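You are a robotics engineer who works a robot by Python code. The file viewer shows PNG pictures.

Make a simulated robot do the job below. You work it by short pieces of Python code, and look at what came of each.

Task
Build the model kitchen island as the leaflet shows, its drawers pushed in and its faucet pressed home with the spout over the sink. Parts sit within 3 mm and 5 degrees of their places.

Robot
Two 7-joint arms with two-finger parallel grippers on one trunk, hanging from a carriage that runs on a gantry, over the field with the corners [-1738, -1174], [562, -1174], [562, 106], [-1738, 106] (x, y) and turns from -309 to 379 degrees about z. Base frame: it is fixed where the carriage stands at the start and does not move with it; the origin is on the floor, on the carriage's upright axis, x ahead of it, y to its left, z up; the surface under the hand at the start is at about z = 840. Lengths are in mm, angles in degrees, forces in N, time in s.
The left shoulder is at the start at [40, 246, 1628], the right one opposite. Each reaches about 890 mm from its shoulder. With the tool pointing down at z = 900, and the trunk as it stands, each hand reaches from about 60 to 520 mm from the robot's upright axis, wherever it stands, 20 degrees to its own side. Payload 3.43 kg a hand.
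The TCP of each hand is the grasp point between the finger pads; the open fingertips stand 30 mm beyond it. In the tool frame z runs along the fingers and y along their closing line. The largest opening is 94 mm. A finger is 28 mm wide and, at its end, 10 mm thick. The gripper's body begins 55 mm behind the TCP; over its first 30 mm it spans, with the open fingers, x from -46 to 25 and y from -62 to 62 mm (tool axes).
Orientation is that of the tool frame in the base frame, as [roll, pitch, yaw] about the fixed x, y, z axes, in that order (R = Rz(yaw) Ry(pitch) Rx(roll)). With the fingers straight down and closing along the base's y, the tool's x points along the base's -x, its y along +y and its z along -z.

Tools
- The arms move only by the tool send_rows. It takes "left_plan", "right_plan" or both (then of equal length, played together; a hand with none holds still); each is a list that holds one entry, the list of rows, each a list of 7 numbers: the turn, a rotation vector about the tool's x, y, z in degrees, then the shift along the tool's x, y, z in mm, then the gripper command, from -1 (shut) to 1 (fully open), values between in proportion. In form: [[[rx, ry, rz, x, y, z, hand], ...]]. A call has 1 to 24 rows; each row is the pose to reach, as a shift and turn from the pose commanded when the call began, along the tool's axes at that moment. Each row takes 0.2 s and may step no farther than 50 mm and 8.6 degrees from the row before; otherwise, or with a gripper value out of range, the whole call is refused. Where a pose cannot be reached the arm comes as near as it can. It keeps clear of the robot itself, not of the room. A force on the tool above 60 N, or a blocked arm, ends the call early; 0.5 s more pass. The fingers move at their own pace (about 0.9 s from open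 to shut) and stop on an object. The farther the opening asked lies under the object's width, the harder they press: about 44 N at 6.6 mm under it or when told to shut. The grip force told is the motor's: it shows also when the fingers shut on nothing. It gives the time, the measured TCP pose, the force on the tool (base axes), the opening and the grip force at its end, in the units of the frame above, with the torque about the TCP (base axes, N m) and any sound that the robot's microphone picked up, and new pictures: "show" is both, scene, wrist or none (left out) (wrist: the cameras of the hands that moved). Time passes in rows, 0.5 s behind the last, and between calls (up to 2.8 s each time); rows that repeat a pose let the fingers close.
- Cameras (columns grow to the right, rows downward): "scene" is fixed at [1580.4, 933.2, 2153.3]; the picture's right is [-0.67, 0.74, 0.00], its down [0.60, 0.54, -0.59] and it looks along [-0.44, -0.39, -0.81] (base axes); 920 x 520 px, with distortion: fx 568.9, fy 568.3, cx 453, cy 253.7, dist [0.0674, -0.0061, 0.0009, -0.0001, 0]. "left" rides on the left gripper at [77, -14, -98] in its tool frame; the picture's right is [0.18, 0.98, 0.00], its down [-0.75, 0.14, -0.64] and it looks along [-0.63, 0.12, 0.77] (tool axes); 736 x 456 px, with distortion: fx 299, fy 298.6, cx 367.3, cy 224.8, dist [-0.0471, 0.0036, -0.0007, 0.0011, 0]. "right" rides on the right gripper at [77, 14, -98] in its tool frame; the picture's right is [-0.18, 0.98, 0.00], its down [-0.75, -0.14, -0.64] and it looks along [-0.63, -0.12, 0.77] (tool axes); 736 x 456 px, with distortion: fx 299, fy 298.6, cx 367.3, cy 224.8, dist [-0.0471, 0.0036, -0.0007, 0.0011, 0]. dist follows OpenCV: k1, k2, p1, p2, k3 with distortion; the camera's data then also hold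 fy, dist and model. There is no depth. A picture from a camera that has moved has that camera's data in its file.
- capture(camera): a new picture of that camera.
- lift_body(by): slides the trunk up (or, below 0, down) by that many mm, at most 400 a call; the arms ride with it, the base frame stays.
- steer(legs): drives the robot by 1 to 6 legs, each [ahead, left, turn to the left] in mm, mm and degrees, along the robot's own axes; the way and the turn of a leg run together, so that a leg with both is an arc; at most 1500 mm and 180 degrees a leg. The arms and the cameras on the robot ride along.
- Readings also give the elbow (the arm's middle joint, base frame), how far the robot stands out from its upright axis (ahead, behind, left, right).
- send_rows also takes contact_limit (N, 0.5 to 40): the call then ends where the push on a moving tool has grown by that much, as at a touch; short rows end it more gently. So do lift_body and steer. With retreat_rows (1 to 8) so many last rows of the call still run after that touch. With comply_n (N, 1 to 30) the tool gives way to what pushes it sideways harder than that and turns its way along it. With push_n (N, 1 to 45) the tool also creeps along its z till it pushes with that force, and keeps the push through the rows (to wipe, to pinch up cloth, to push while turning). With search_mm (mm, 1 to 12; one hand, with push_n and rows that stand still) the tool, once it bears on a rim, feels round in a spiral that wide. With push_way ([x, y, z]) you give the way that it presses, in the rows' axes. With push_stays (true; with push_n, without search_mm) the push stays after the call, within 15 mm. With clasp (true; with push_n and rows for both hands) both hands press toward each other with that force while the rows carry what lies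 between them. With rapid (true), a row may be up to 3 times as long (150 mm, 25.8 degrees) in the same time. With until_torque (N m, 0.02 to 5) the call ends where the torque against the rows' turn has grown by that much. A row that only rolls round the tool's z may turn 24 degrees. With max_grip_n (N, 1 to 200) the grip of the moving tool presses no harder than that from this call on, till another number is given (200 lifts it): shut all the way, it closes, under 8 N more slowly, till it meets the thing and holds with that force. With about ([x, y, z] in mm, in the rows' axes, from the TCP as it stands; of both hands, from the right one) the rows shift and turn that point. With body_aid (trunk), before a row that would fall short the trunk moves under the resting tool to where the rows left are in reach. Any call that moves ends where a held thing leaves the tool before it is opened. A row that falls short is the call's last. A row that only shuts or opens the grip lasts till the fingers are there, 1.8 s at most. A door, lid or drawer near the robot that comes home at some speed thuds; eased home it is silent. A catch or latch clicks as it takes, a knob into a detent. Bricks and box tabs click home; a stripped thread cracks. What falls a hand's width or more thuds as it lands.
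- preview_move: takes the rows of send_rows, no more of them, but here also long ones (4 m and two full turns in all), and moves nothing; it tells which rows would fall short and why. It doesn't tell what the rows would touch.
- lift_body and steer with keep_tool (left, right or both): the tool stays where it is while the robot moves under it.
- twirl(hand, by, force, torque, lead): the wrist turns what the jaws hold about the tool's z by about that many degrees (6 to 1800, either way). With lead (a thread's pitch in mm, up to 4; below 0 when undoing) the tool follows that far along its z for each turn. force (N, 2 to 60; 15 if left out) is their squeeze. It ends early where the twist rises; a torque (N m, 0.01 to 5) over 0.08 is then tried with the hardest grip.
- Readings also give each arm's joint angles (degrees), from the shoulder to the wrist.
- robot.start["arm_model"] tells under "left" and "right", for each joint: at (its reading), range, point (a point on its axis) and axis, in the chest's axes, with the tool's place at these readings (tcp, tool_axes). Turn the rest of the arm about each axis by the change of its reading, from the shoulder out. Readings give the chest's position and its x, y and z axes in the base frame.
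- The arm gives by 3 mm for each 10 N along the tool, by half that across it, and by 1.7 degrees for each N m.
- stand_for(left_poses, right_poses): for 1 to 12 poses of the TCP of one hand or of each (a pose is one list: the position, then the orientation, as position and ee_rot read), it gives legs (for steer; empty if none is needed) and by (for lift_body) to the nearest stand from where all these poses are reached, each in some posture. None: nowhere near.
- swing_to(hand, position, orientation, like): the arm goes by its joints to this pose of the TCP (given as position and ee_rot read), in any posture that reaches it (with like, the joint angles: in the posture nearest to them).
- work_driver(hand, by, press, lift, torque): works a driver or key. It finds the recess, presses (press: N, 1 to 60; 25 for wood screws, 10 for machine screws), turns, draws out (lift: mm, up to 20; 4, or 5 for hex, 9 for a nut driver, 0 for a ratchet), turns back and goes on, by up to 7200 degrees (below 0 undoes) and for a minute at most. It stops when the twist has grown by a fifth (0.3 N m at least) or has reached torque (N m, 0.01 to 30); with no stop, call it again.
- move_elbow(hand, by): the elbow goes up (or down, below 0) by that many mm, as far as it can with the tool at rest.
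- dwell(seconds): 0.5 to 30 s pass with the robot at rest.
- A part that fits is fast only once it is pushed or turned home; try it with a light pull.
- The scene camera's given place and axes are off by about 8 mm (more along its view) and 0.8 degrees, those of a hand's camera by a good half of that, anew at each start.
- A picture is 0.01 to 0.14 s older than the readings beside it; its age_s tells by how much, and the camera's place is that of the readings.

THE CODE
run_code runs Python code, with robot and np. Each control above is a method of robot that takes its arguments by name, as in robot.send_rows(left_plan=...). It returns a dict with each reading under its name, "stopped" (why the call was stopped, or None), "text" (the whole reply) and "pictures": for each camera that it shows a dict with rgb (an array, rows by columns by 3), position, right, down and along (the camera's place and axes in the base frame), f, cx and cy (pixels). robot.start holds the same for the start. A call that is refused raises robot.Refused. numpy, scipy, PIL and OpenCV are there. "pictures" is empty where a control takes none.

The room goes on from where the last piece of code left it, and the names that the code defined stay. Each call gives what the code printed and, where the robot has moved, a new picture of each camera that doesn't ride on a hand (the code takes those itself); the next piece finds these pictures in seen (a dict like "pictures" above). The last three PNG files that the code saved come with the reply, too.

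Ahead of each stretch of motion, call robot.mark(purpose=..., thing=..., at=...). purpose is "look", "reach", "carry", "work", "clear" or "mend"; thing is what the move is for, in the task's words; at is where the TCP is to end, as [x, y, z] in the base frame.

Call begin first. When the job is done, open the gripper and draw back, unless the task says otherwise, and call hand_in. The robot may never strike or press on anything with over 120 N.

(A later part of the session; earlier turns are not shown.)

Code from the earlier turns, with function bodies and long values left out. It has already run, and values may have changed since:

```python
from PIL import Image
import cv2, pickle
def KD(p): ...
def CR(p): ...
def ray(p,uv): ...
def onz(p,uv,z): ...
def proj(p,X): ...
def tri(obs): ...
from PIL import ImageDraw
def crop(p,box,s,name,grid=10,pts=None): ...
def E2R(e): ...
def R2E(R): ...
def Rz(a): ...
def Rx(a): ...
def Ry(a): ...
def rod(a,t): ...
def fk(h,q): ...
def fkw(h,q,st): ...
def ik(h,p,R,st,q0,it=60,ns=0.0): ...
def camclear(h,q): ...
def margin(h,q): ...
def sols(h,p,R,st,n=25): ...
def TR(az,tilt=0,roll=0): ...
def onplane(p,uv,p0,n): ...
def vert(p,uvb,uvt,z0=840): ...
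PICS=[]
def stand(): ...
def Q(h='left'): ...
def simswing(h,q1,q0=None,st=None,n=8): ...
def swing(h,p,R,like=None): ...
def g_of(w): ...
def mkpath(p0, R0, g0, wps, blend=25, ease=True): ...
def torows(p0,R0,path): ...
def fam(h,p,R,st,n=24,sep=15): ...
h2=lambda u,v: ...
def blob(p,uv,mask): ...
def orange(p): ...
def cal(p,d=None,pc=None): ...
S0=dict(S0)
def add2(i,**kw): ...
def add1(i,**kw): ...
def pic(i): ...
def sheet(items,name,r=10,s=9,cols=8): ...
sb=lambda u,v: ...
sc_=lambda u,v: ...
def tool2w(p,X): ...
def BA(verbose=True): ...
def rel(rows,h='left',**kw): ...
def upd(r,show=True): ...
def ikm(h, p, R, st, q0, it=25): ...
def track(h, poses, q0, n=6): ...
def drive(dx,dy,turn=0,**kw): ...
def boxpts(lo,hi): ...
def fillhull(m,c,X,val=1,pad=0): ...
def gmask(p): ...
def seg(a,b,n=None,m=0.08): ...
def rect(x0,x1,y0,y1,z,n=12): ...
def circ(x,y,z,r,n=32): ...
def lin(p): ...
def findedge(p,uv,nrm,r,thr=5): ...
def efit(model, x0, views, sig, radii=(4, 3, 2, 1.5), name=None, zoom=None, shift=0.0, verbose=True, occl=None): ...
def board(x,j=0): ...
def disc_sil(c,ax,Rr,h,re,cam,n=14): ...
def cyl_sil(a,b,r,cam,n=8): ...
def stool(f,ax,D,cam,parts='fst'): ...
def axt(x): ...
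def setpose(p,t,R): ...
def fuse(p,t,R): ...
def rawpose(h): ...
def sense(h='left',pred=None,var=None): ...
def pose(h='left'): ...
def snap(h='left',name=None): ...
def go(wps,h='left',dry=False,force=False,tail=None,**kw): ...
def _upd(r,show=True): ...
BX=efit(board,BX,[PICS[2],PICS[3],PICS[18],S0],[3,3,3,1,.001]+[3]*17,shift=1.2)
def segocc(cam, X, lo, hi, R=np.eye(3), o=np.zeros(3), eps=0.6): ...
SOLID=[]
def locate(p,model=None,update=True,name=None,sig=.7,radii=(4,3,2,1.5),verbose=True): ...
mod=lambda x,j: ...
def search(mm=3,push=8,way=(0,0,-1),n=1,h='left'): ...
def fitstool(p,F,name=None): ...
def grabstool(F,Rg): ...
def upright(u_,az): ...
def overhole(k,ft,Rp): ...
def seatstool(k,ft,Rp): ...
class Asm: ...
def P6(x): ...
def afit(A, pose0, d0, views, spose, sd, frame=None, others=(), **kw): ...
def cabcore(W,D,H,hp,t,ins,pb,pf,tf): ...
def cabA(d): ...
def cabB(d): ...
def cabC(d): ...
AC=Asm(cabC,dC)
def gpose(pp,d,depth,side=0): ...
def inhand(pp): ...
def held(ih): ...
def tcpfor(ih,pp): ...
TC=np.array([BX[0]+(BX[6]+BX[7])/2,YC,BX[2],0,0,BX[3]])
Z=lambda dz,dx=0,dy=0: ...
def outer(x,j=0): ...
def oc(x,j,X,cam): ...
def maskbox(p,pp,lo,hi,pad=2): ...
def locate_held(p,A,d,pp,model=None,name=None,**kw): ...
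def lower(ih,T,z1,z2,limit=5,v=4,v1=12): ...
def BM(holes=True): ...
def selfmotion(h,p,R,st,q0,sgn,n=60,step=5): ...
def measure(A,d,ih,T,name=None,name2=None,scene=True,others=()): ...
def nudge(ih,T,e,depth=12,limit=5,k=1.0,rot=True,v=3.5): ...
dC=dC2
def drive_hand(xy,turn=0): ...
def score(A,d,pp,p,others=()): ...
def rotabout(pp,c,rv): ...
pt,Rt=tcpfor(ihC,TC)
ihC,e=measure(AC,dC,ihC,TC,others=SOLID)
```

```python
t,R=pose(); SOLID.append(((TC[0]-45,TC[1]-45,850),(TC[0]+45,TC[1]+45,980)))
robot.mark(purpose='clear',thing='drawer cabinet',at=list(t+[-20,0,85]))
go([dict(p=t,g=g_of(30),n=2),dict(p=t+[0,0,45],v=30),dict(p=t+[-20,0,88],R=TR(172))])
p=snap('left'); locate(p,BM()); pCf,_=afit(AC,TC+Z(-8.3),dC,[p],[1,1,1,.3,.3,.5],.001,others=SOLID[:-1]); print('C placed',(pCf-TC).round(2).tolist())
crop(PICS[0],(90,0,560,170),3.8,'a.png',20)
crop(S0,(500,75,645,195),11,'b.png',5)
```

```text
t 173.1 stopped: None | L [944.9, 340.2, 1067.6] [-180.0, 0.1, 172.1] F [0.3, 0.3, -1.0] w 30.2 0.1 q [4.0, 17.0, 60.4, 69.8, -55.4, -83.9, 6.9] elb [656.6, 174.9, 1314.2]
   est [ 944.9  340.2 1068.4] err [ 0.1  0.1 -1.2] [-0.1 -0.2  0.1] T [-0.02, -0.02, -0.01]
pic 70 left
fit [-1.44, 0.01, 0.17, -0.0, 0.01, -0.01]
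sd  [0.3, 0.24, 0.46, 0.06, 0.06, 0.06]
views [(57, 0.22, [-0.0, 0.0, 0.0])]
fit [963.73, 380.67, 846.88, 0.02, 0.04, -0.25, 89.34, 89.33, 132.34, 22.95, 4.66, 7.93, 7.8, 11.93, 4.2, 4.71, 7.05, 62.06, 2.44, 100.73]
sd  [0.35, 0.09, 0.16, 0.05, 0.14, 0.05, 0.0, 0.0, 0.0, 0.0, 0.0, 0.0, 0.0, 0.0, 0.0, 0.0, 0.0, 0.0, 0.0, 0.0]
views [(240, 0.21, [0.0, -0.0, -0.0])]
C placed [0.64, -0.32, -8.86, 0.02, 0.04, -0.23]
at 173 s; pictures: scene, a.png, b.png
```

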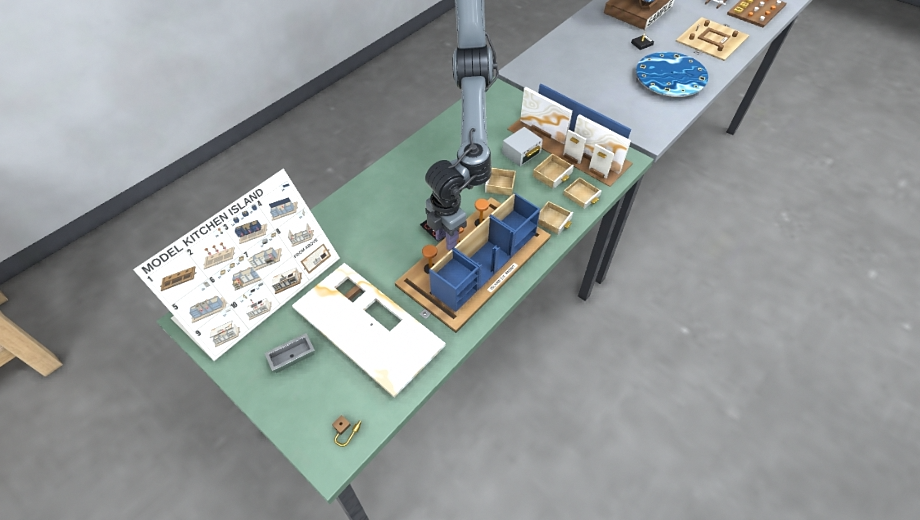

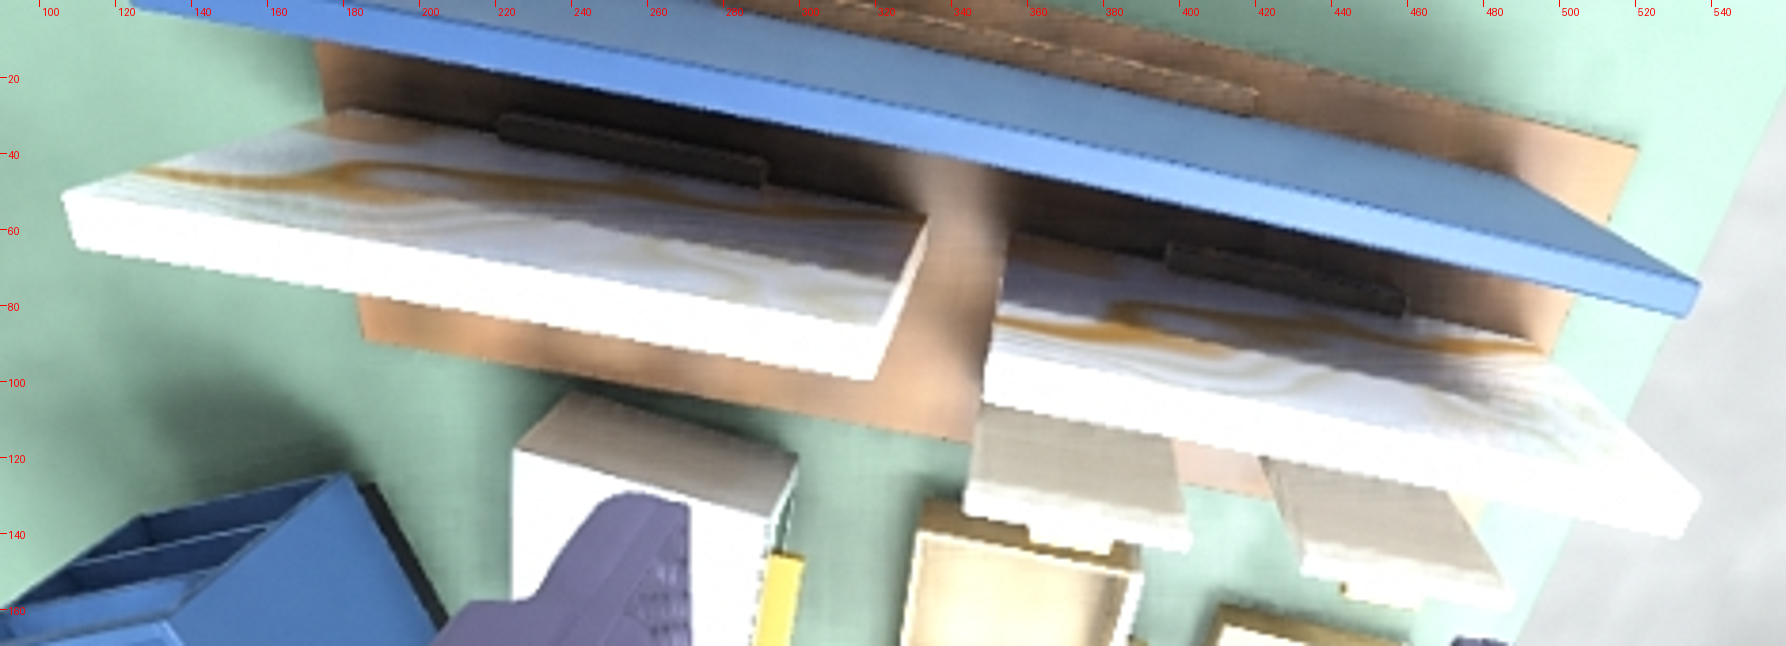

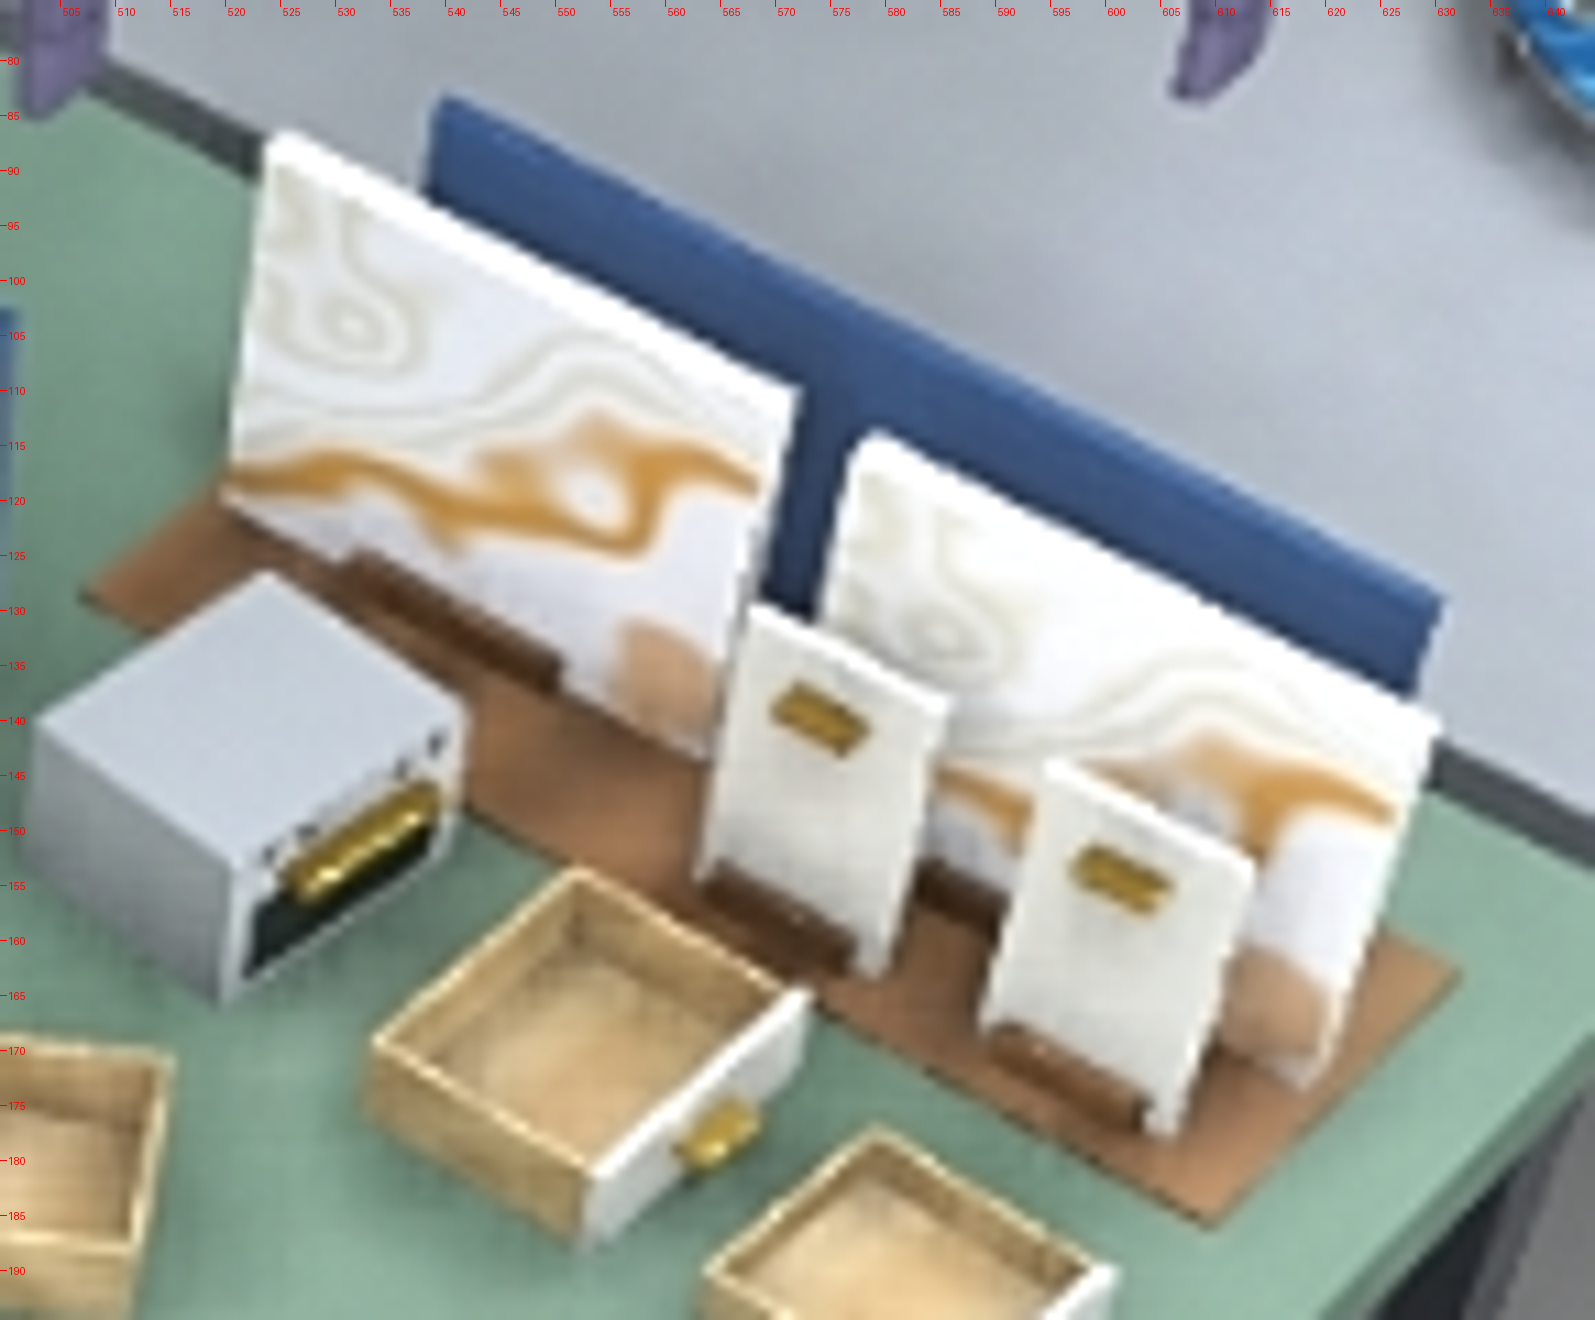

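```python
c0=cal(PICS[0]); cS=cal(S0)
for n,u0,us in [('back+y',(534,83),(629.5,130.3)),('s1-y',(110,64.5),(523.7,87.7)),('s1+y',(319,99),(570.3,111.3)),('s2-y',(348,105),(577,115.2)),('s2+y',(532,141),(628.5,141.5)),('d1-y',(343.5,135),(567.3,130.3)),('d1+y',(402,144.5),(585.3,139)),('d2-y',(433,150),(594.5,144.3)),('d2+y',(487,160),(613,154))]:
    print(n,*tri([(c0,u0),(cS,us)]))
print(onz(cS,(538.8,84.2),979),onz(cS,[(507,128.5),(609.5,185.5),(632,162.5)],845))
```

```text
back+y [221.3 442.8 974.2] [array([-1.9,  0.6]), array([ 0.5, -0.1])]
s1-y [270.2  74.7 976.9] [array([-0.6,  0. ]), array([0.1, 0.1])]
s1+y [269.6 257.7 978. ] [array([-0.6,  0.1]), array([0.1, 0.1])]
s2-y [270.5 284.  977.3] [array([-0.8,  0.2]), array([0.2, 0.1])]
s2+y [270.7 467.8 977.8] [array([-1. ,  0.2]), array([ 0.3, -0.1])]
d1-y [314.  283.8 945.1] [array([-0.6,  0.1]), array([0.2, 0.1])]
d1+y [312.4 349.  946.5] [array([-0.3,  0.1]), array([0.1, 0. ])]
d2-y [312.9 384.  945.9] [array([-1.1,  0.3]), array([0.4, 0. ])]
d2+y [312.9 449.3 946.1] [array([-0.9,  0.2]), array([ 0.4, -0. ])]
[225.8 102.3 979. ] [[335.6  68.4 845. ]
 [335.7 475.6 845. ]
 [202.6 474.9 845. ]]
at 173 s; pictures: none, as the robot has not moved
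```

```python
plate=lambda d:[((-d[0]/2,-d[1]/2,0),(d[0]/2,d[1]/2,d[2]),1)]
dBk=[340.3,7,131]; ABk=Asm(plate,dBk,step=7); dS=[183,11,132.5]; AS=Asm(plate,dS)
def door(d): return plate(d)+[((-d[3]/2,d[1]/2,d[2]-d[5]-d[6]),(d[3]/2,d[1]/2+d[4],d[2]-d[5]),2)]
dD=[65.3,6,101.5,26,10,12,5]; AD=Asm(door,dD,step=5)
bx={'s1':((259,74,845),(270.5,258,978)),'s2':((259,284,845),(270.5,468,978)),'d1':((307,284,845),(313,349,946)),'d2':((307,384,845),(313,449,946)),'bk':((217,102,845),(224,443,977))}
ot=lambda k:[v for n,v in bx.items() if n!=k]
V=[PICS[0],S0]
pBk,dBk=afit(ABk,[220,272.5,845,0,0,90],dBk,V,[3,3,1,.5,.01,.5],[2,1,3],others=ot('bk'),name='a.png',shift=1,radii=(3,2,1.5))
pS1,dS=afit(AS,[264.7,166.2,845,0,0,90],dS,V,[3,3,1,.5,.01,.5],[2,1,3],others=ot('s1'),shift=1,radii=(3,2,1.5))
pS2,dS2=afit(AS,[264.7,376,845,0,0,90],dS,V,[3,3,1,.5,.01,.5],[2,1,3],others=ot('s2'),shift=1,radii=(3,2,1.5))
pD1,dD=afit(AD,[310,316.4,845,0,0,-90],dD,V,[3,3,1,.5,.01,.5],[2,1,3,2,2,3,2],others=ot('d1'),shift=1,radii=(3,2,1.5),name='b.png',zoom=500)
pD2,dD2=afit(AD,[310,416.6,845,0,0,-90],dD,V,[3,3,1,.5,.01,.5],[2,1,3,2,2,3,2],others=ot('d2'),shift=1,radii=(3,2,1.5))
print(stand())
```

```text
fit [214.55, 271.0, 845.15, 0.26, 0.0, 90.32, 342.74, 1.19, 130.74]
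sd  [0.63, 0.78, 0.94, 0.13, 0.01, 0.1, 1.27, 0.86, 1.14]
views [(32, 0.18, [-0.2, 0.3, 0.1]), (51, 0.25, [0.2, -0.4, -0.1])]
fit [265.21, 166.24, 843.11, -0.07, 0.0, 90.07, 184.2, 12.24, 132.03]
sd  [0.34, 0.36, 0.83, 0.09, 0.01, 0.07, 0.42, 0.16, 0.74]
views [(101, 0.17, [-0.0, -0.1, 0.0]), (88, 0.24, [0.0, 0.1, -0.1])]
fit [265.67, 377.03, 844.37, -0.15, -0.0, 89.83, 185.12, 12.56, 130.94]
sd  [0.42, 0.42, 0.83, 0.13, 0.01, 0.09, 0.47, 0.2, 0.86]
views [(97, 0.28, [-0.1, 0.3, -0.0]), (73, 0.36, [0.2, -0.2, -0.1])]
fit [310.28, 316.33, 854.66, 0.1, -0.0, -90.16, 65.59, 6.53, 90.51, 24.47, 12.21, 15.82, 4.17]
sd  [0.68, 0.3, 0.99, 0.4, 0.01, 0.3, 0.28, 0.28, 1.01, 0.77, 0.59, 1.08, 1.44]
views [(76, 0.19, [0.0, 0.0, 0.0]), (120, 0.27, [-0.0, -0.0, 0.0])]
fit [307.75, 414.8, 849.85, 0.03, 0.0, -90.31, 66.06, 3.8, 88.39, 24.44, 13.33, 12.93, 2.81]
sd  [0.56, 0.34, 0.95, 0.3, 0.01, 0.33, 0.41, 0.26, 1.01, 0.99, 0.66, 1.06, 1.36]
views [(67, 0.24, [0.0, 0.1, -0.0]), (120, 0.26, [-0.0, -0.1, 0.1])]
(450.5, -142.1, np.float64(-21.37688585253659), 1626.9)
at 173 s; pictures: a.png, b.png
```

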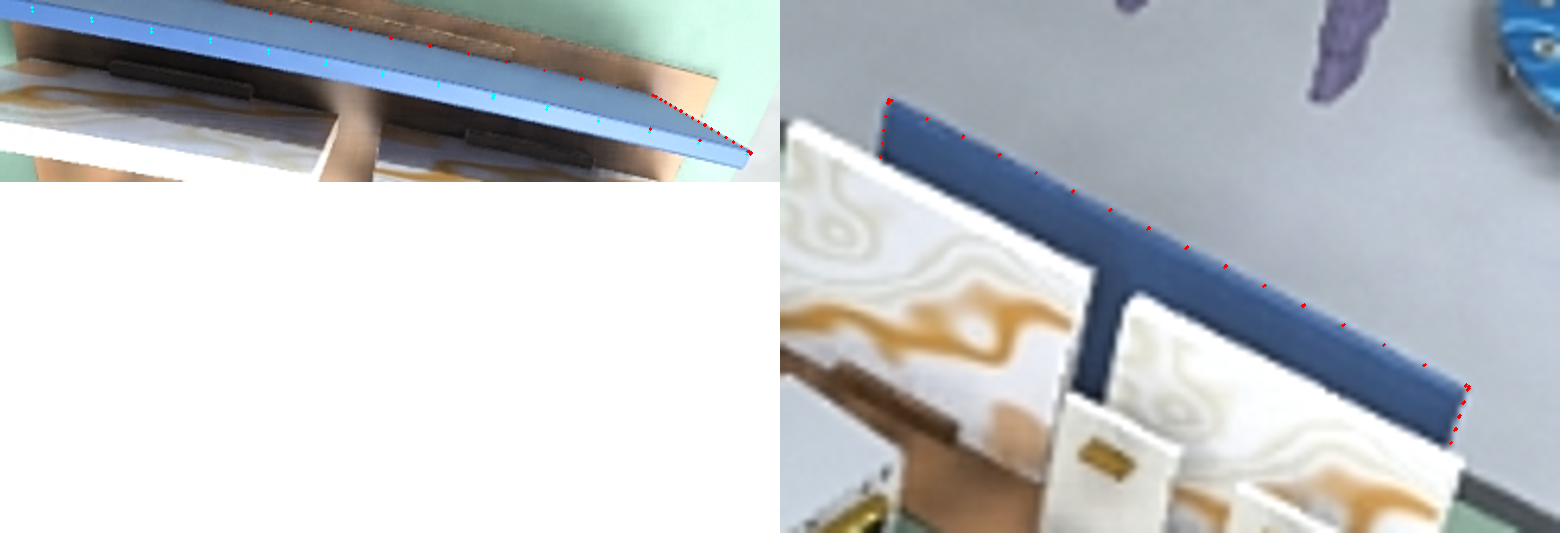

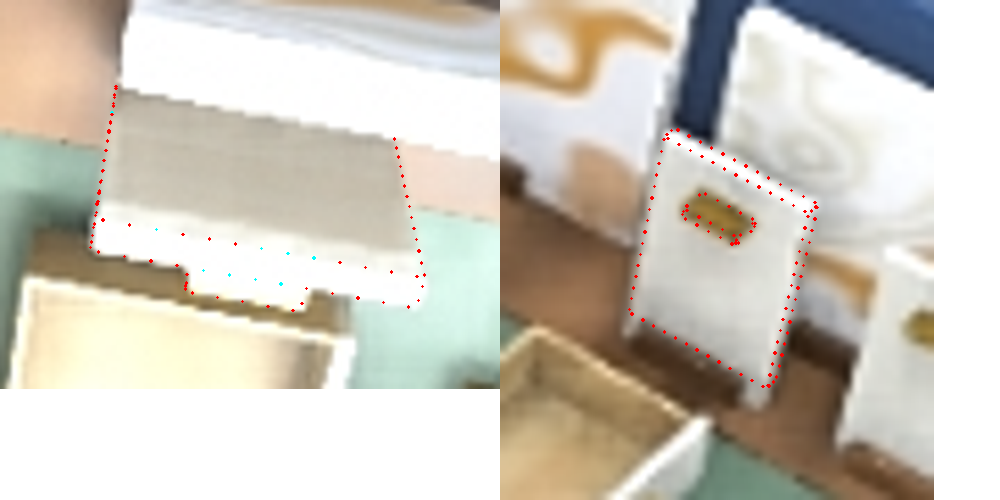

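```python
robot.mark(purpose='reach',thing='back panel',at=[218,272,1000])
drive_hand((240,285),0)
p=snap('left','l.png')
dBk=[340.5,7,131.5]
pBk,dBk=afit(ABk,[218.3,272,844.5,0,0,90],dBk,[p],[3,3,.7,.5,.01,.5],[2,1,2],others=ot('bk'),name='a.png',radii=(6,4,3,2,1.5))
```

```text
new stand [-255.8 -197.3]
t 177.1 stopped: None | L [247.2, 278.8, 1068.8] [-179.9, 0.2, 172.6] F [0.5, -0.4, 0.3] w 30.2 0.0 q [4.1, 17.0, 60.5, 69.8, -55.5, -84.1, 7.0] elb [-37.5, 112.5, 1315.7]
   stand [-242.9 -207.2  -20.9 1627.7]
pic 71 left
fit [216.83, 270.77, 844.65, 0.07, -0.0, 89.98, 342.11, 7.5, 131.36]
sd  [0.18, 0.18, 0.69, 0.07, 0.01, 0.02, 1.47, 0.12, 0.82]
views [(83, 0.18, [-0.0, -0.0, 0.0])]
at 177 s; pictures: scene, l.png, a.png
```

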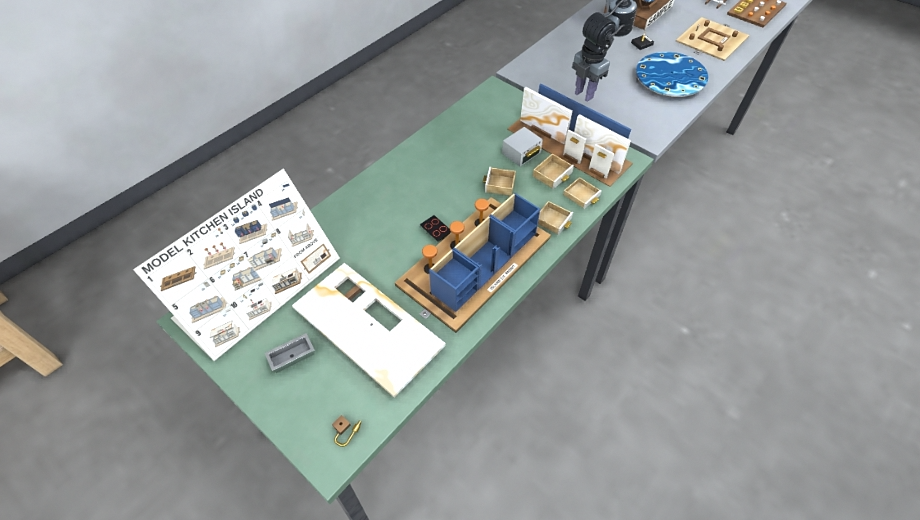

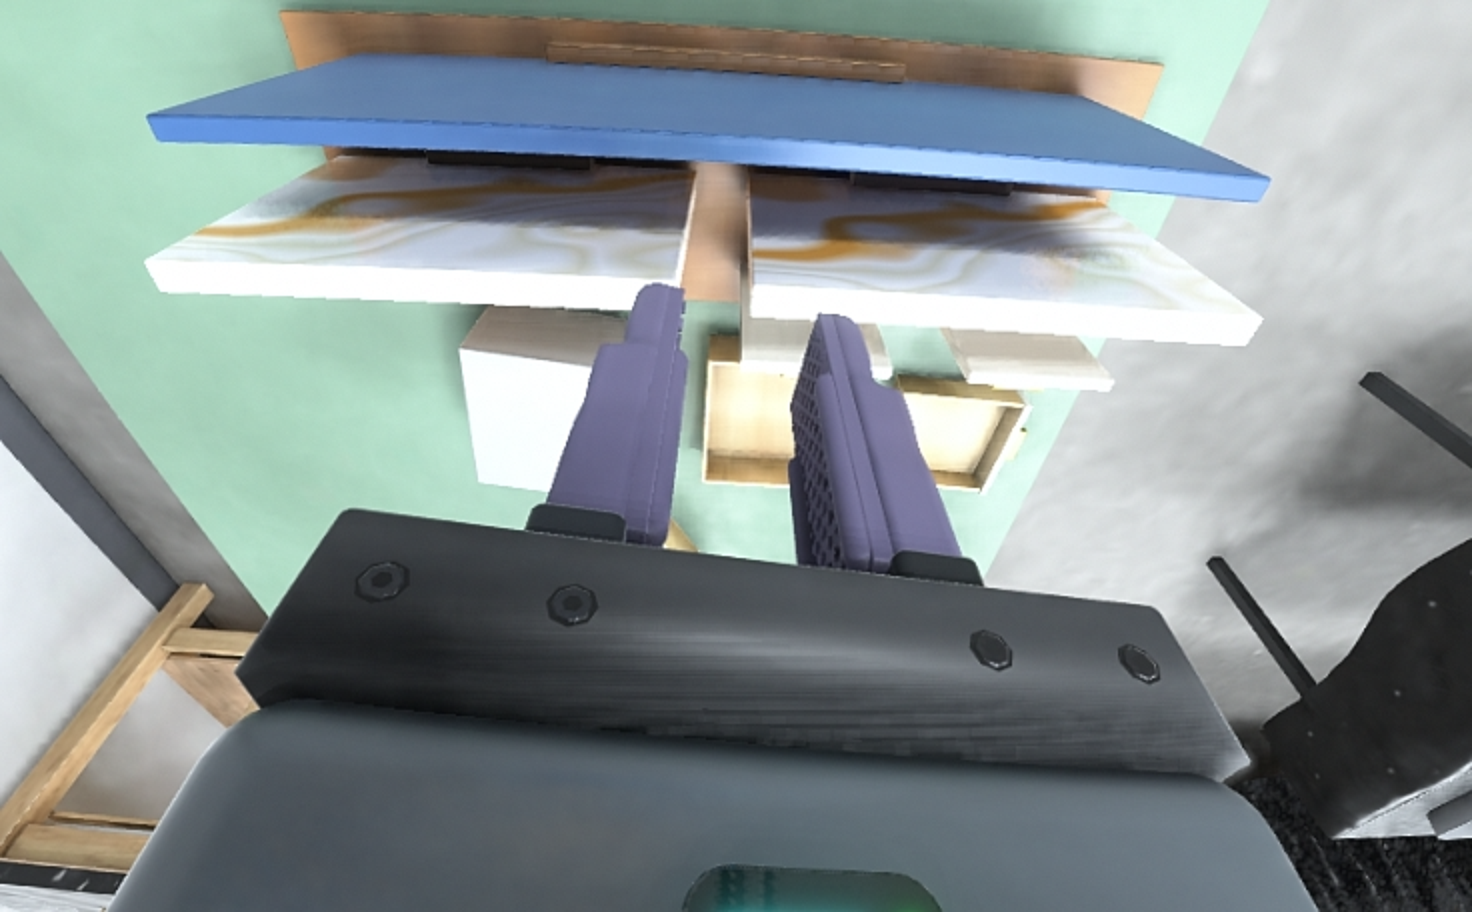

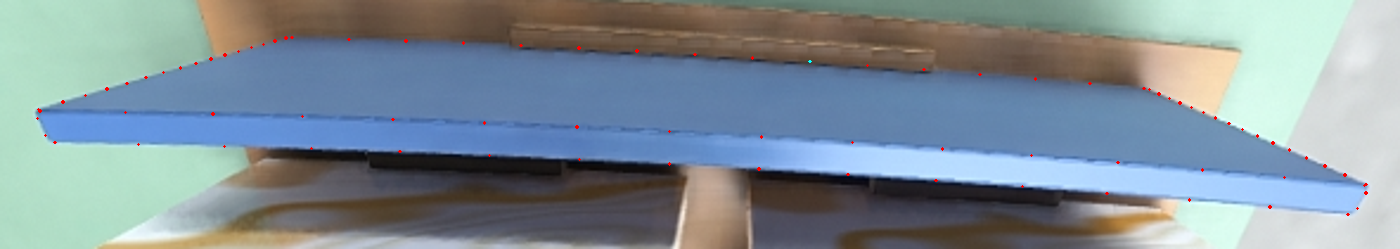

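```python
Rg=TR(90); top=pBk[2]+dBk[2]
go([dict(p=[220,271,1045],R=Rg,g=g_of(24),w=8.2),dict(p=[pBk[0],pBk[1],top+30+10],v=18)])
p=snap('left','l.png')
pBk,dBk=afit(ABk,pBk,dBk,[p,PICS[71],PICS[0],S0],[2,2,1,.5,.01,.5],[2,1,2],others=ot('bk'),name='a.png',radii=(4,3,2,1.5),shift=1.2); print('top',pBk[2]+dBk[2])
```

```text
t 180.3 stopped: None | L [214.8, 270.6, 1015.5] [-179.9, 0.2, 90.0] F [-0.7, -0.7, -1.0] w 24.3 0.0 q [-8.7, 30.1, 37.1, 62.1, -64.0, -57.1, -47.2] elb [-69.8, 189.7, 1345.1]
   est [ 215.5  270.7 1016.4] err [-1.4 -0.1  0.4] [-0.2  0.1  0. ] T [-0.02, -0.03, 0.01]
pic 72 left
fit [216.94, 271.4, 845.18, 0.07, -0.0, 89.99, 342.67, 7.38, 130.54]
sd  [0.27, 0.58, 0.92, 0.06, 0.01, 0.02, 0.83, 0.09, 0.91]
views [(19, 0.4, [0.3, 0.0, -0.0]), (84, 0.24, [-0.1, -0.7, 0.1]), (57, 0.25, [-0.1, 0.4, 0.1]), (49, 0.5, [-0.0, 0.0, -0.0])]
top 975.7254161882463
at 180 s; pictures: scene, l.png, a.png
```

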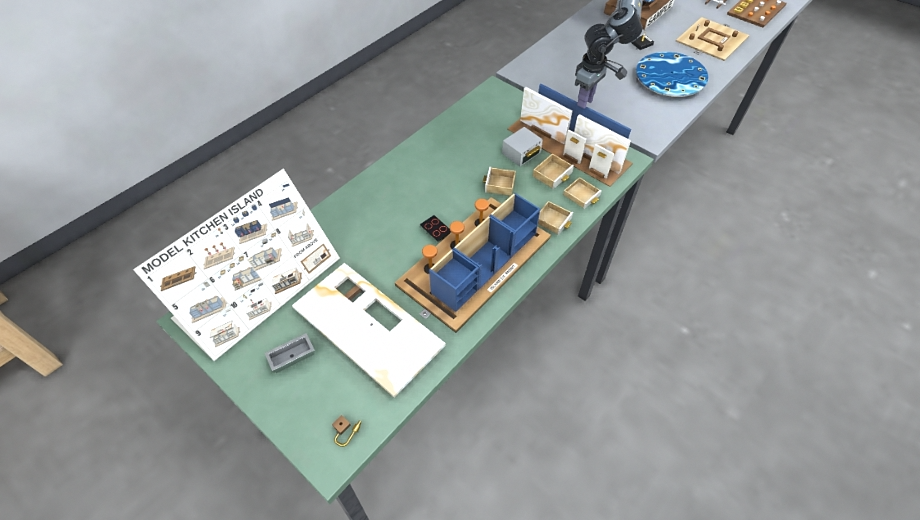

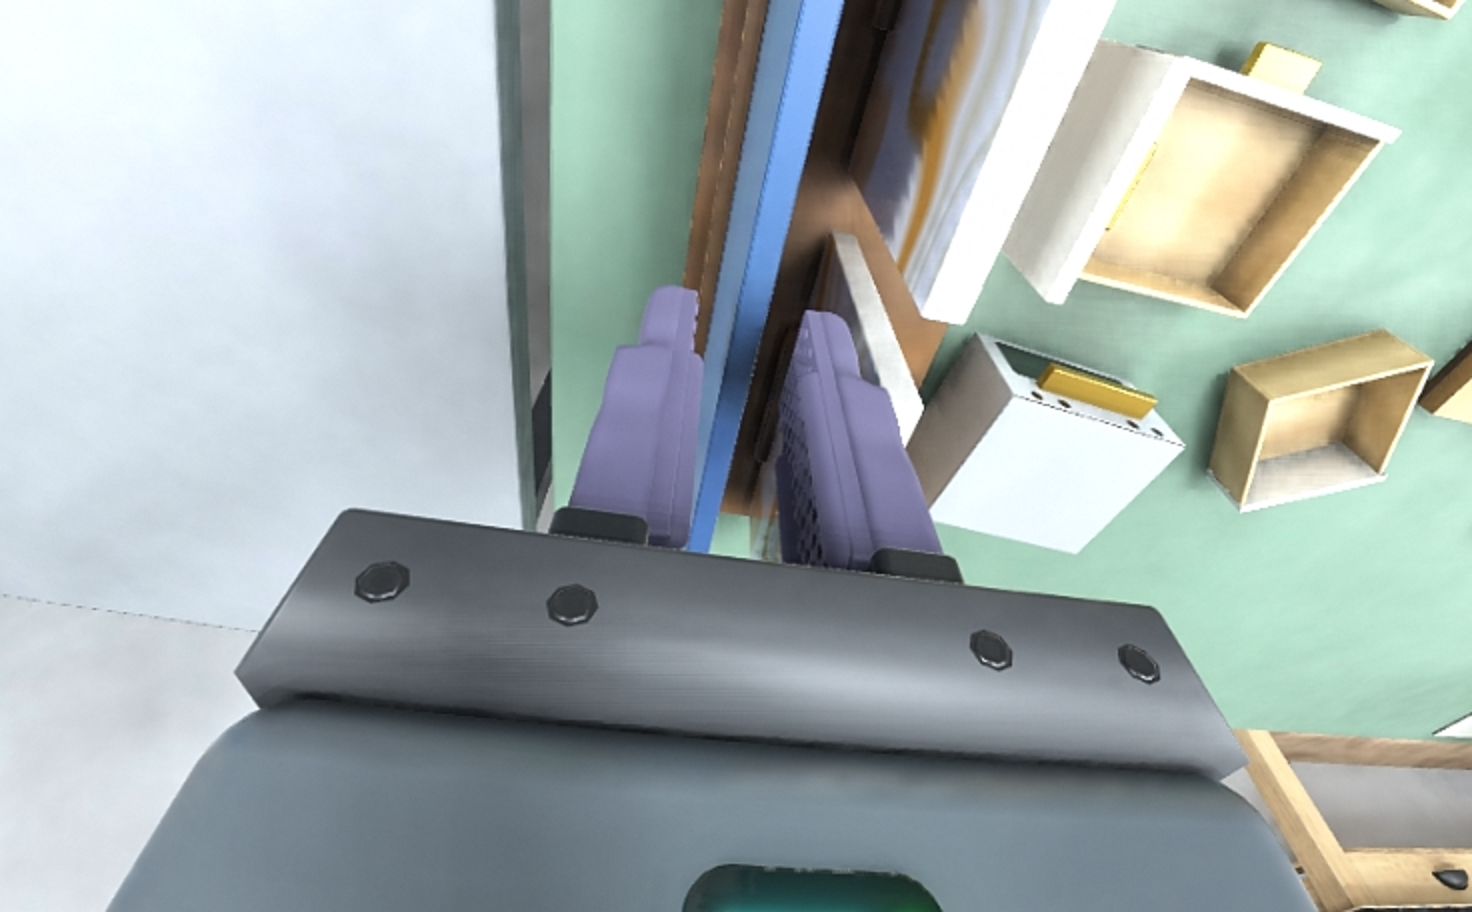

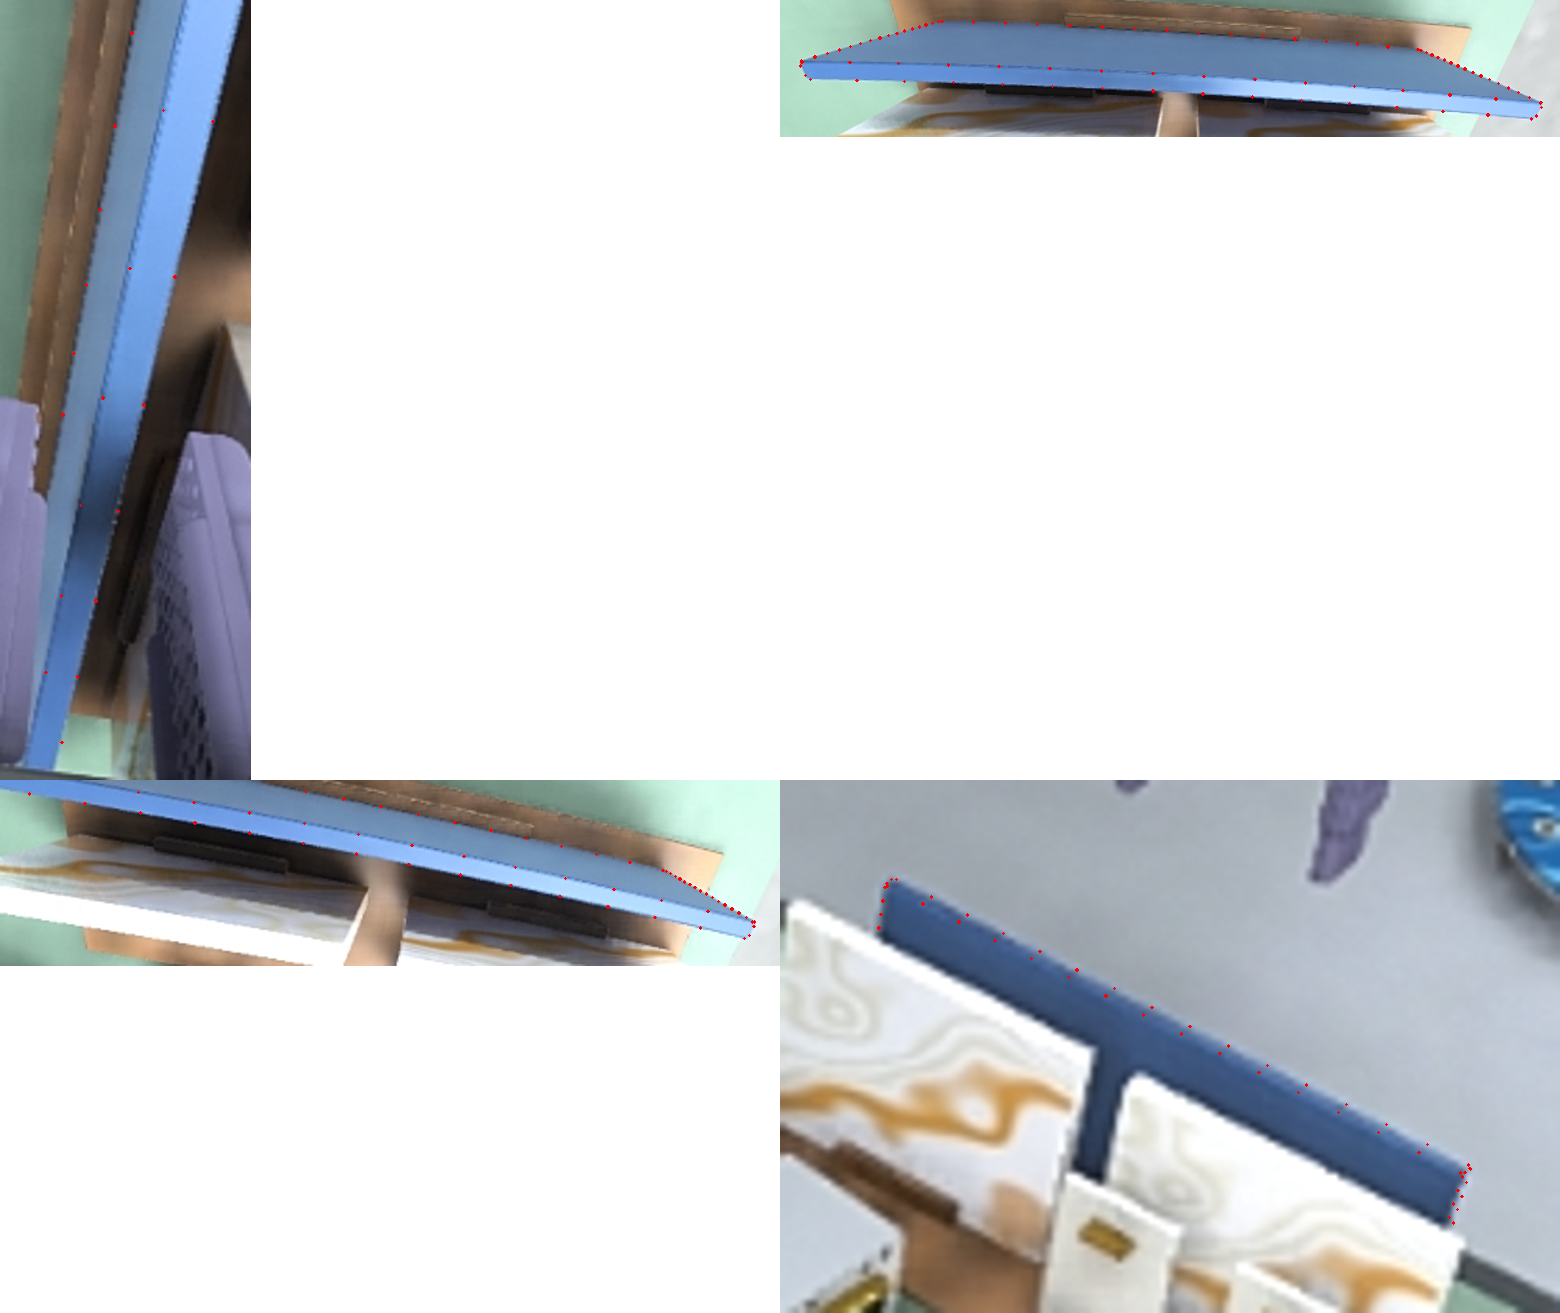

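```python
p=PICS[4]; c=cal(p); t,R=p['tcp']; s=16; xs=np.arange(-25,25,1/s); zs=np.arange(-15,42,1/s); XX,ZZ=np.meshgrid(xs,zs)
uv=proj(c,tool2w(p,np.c_[XX.ravel(),np.full(XX.size,p['w']/2),ZZ.ravel()])).astype(np.float32)
im=Image.fromarray(cv2.remap(cv2.convertScaleAbs(p['rgb'],alpha=1.8),uv[:,0].reshape(XX.shape),uv[:,1].reshape(XX.shape),cv2.INTER_CUBIC)); d=ImageDraw.Draw(im)
for z in range(-10,41,10): d.line([(0,(z+15)*s),(im.width,(z+15)*s)],fill=(255,0,0)); d.text((2,(z+15)*s+2),str(z),fill=(255,0,0))
for x in(-14,0,14): d.line([((x+25)*s,0),((x+25)*s,im.height)],fill=(0,255,0))
im.save('a.png')
def slotdepth(x,j=0):
    return [l+BX[:3] for l in [seg((-160,BX[18],-x[0]),(160,BX[18],-x[0]),40),seg((-50,BX[5],-x[1]),(70,BX[5],-x[1]),20),seg((BX[13],-90,-x[2]),(BX[13],80,-x[2]),30),seg((-160,BX[18],x[3]),(160,BX[18],x[3]),40)]]
efit(slotdepth,[8,8,8,0],[PICS[20]],[3,3,3,3],radii=(3,2,1.5),name='b.png');
```

```text
fit [9.65, 9.88, 9.73, 0.43]
sd  [0.14, 0.08, 0.17, 0.11]
views [(101, 0.07, [-0.0, -0.0, -0.0])]
at 180 s; pictures: a.png, b.png
```

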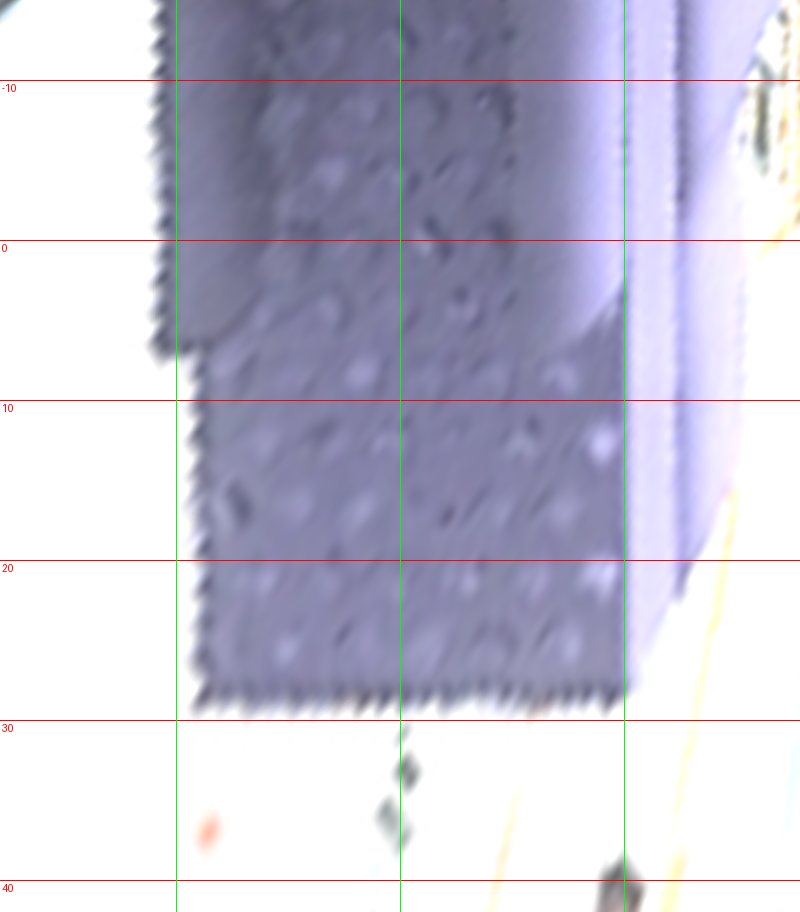

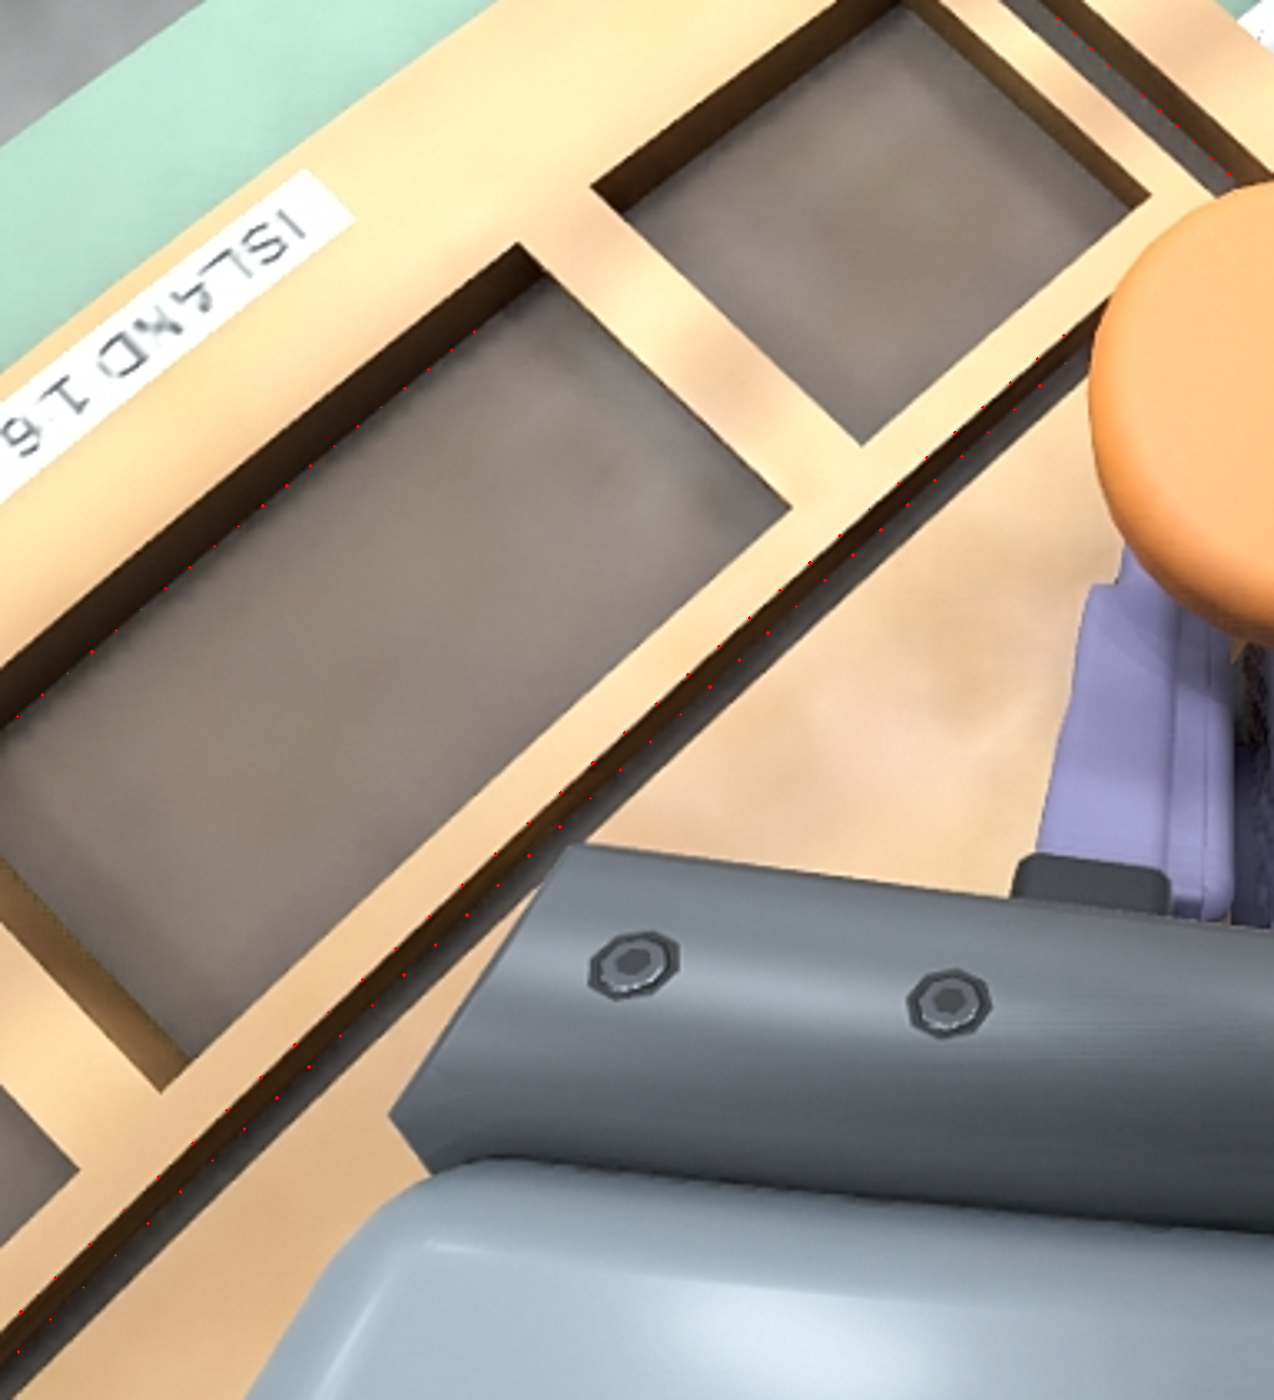

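```python
TIPZ=28.7; dBk=np.array([340.6,7.3,130.8]); pBk=np.array([216.9,271.1,976.3-130.8,0,0,90.])
go([dict(p=[217.2,271.1,976.3+TIPZ-4.8],R=TR(90),v=8)])
rel([[0,0,0,0,0,0,-1]])
p=snap('left'); t,R=pose(); print(t)
crop(p,(330,120,430,220),12,'a.png',10,pts=proj(cal(p),np.r_[seg((216.9-3.65,240,976.3),(216.9-3.65,320,976.3),21,0),seg((216.9+3.65,240,976.3),(216.9+3.65,320,976.3),21,0)]))
```

```text
t 181.3 stopped: None | L [219.5, 271.7, 1001.3] [179.8, -0.3, 90.1] F [-0.4, -0.7, -0.4] w 24.3 0.0 q [-8.0, 30.6, 34.2, 59.0, -58.8, -54.7, -50.4] elb [-61.2, 189.0, 1345.6]
   est [ 218.5  271.6 1000.7] err [1.3 0.5 0.5] [ 0.2 -0.2  0.1] T [0.02, -0.01, 0.03]
t 182.3 stopped: None | L [219.0, 272.0, 1001.1] [179.8, -0.3, 90.1] F [1.0, 0.0, 0.0] w 7.7 43.3 q [-8.1, 30.6, 34.2, 59.1, -58.8, -54.7, -50.4] elb [-65.6, 189.0, 1344.7]
    left_mean force : [0.1, 0.09, 0.14]
   T [0.01, -0.02, -0.01]
pic 73 left
[ 219.1  272.3 1001. ]
at 182 s; pictures: scene, a.png
```

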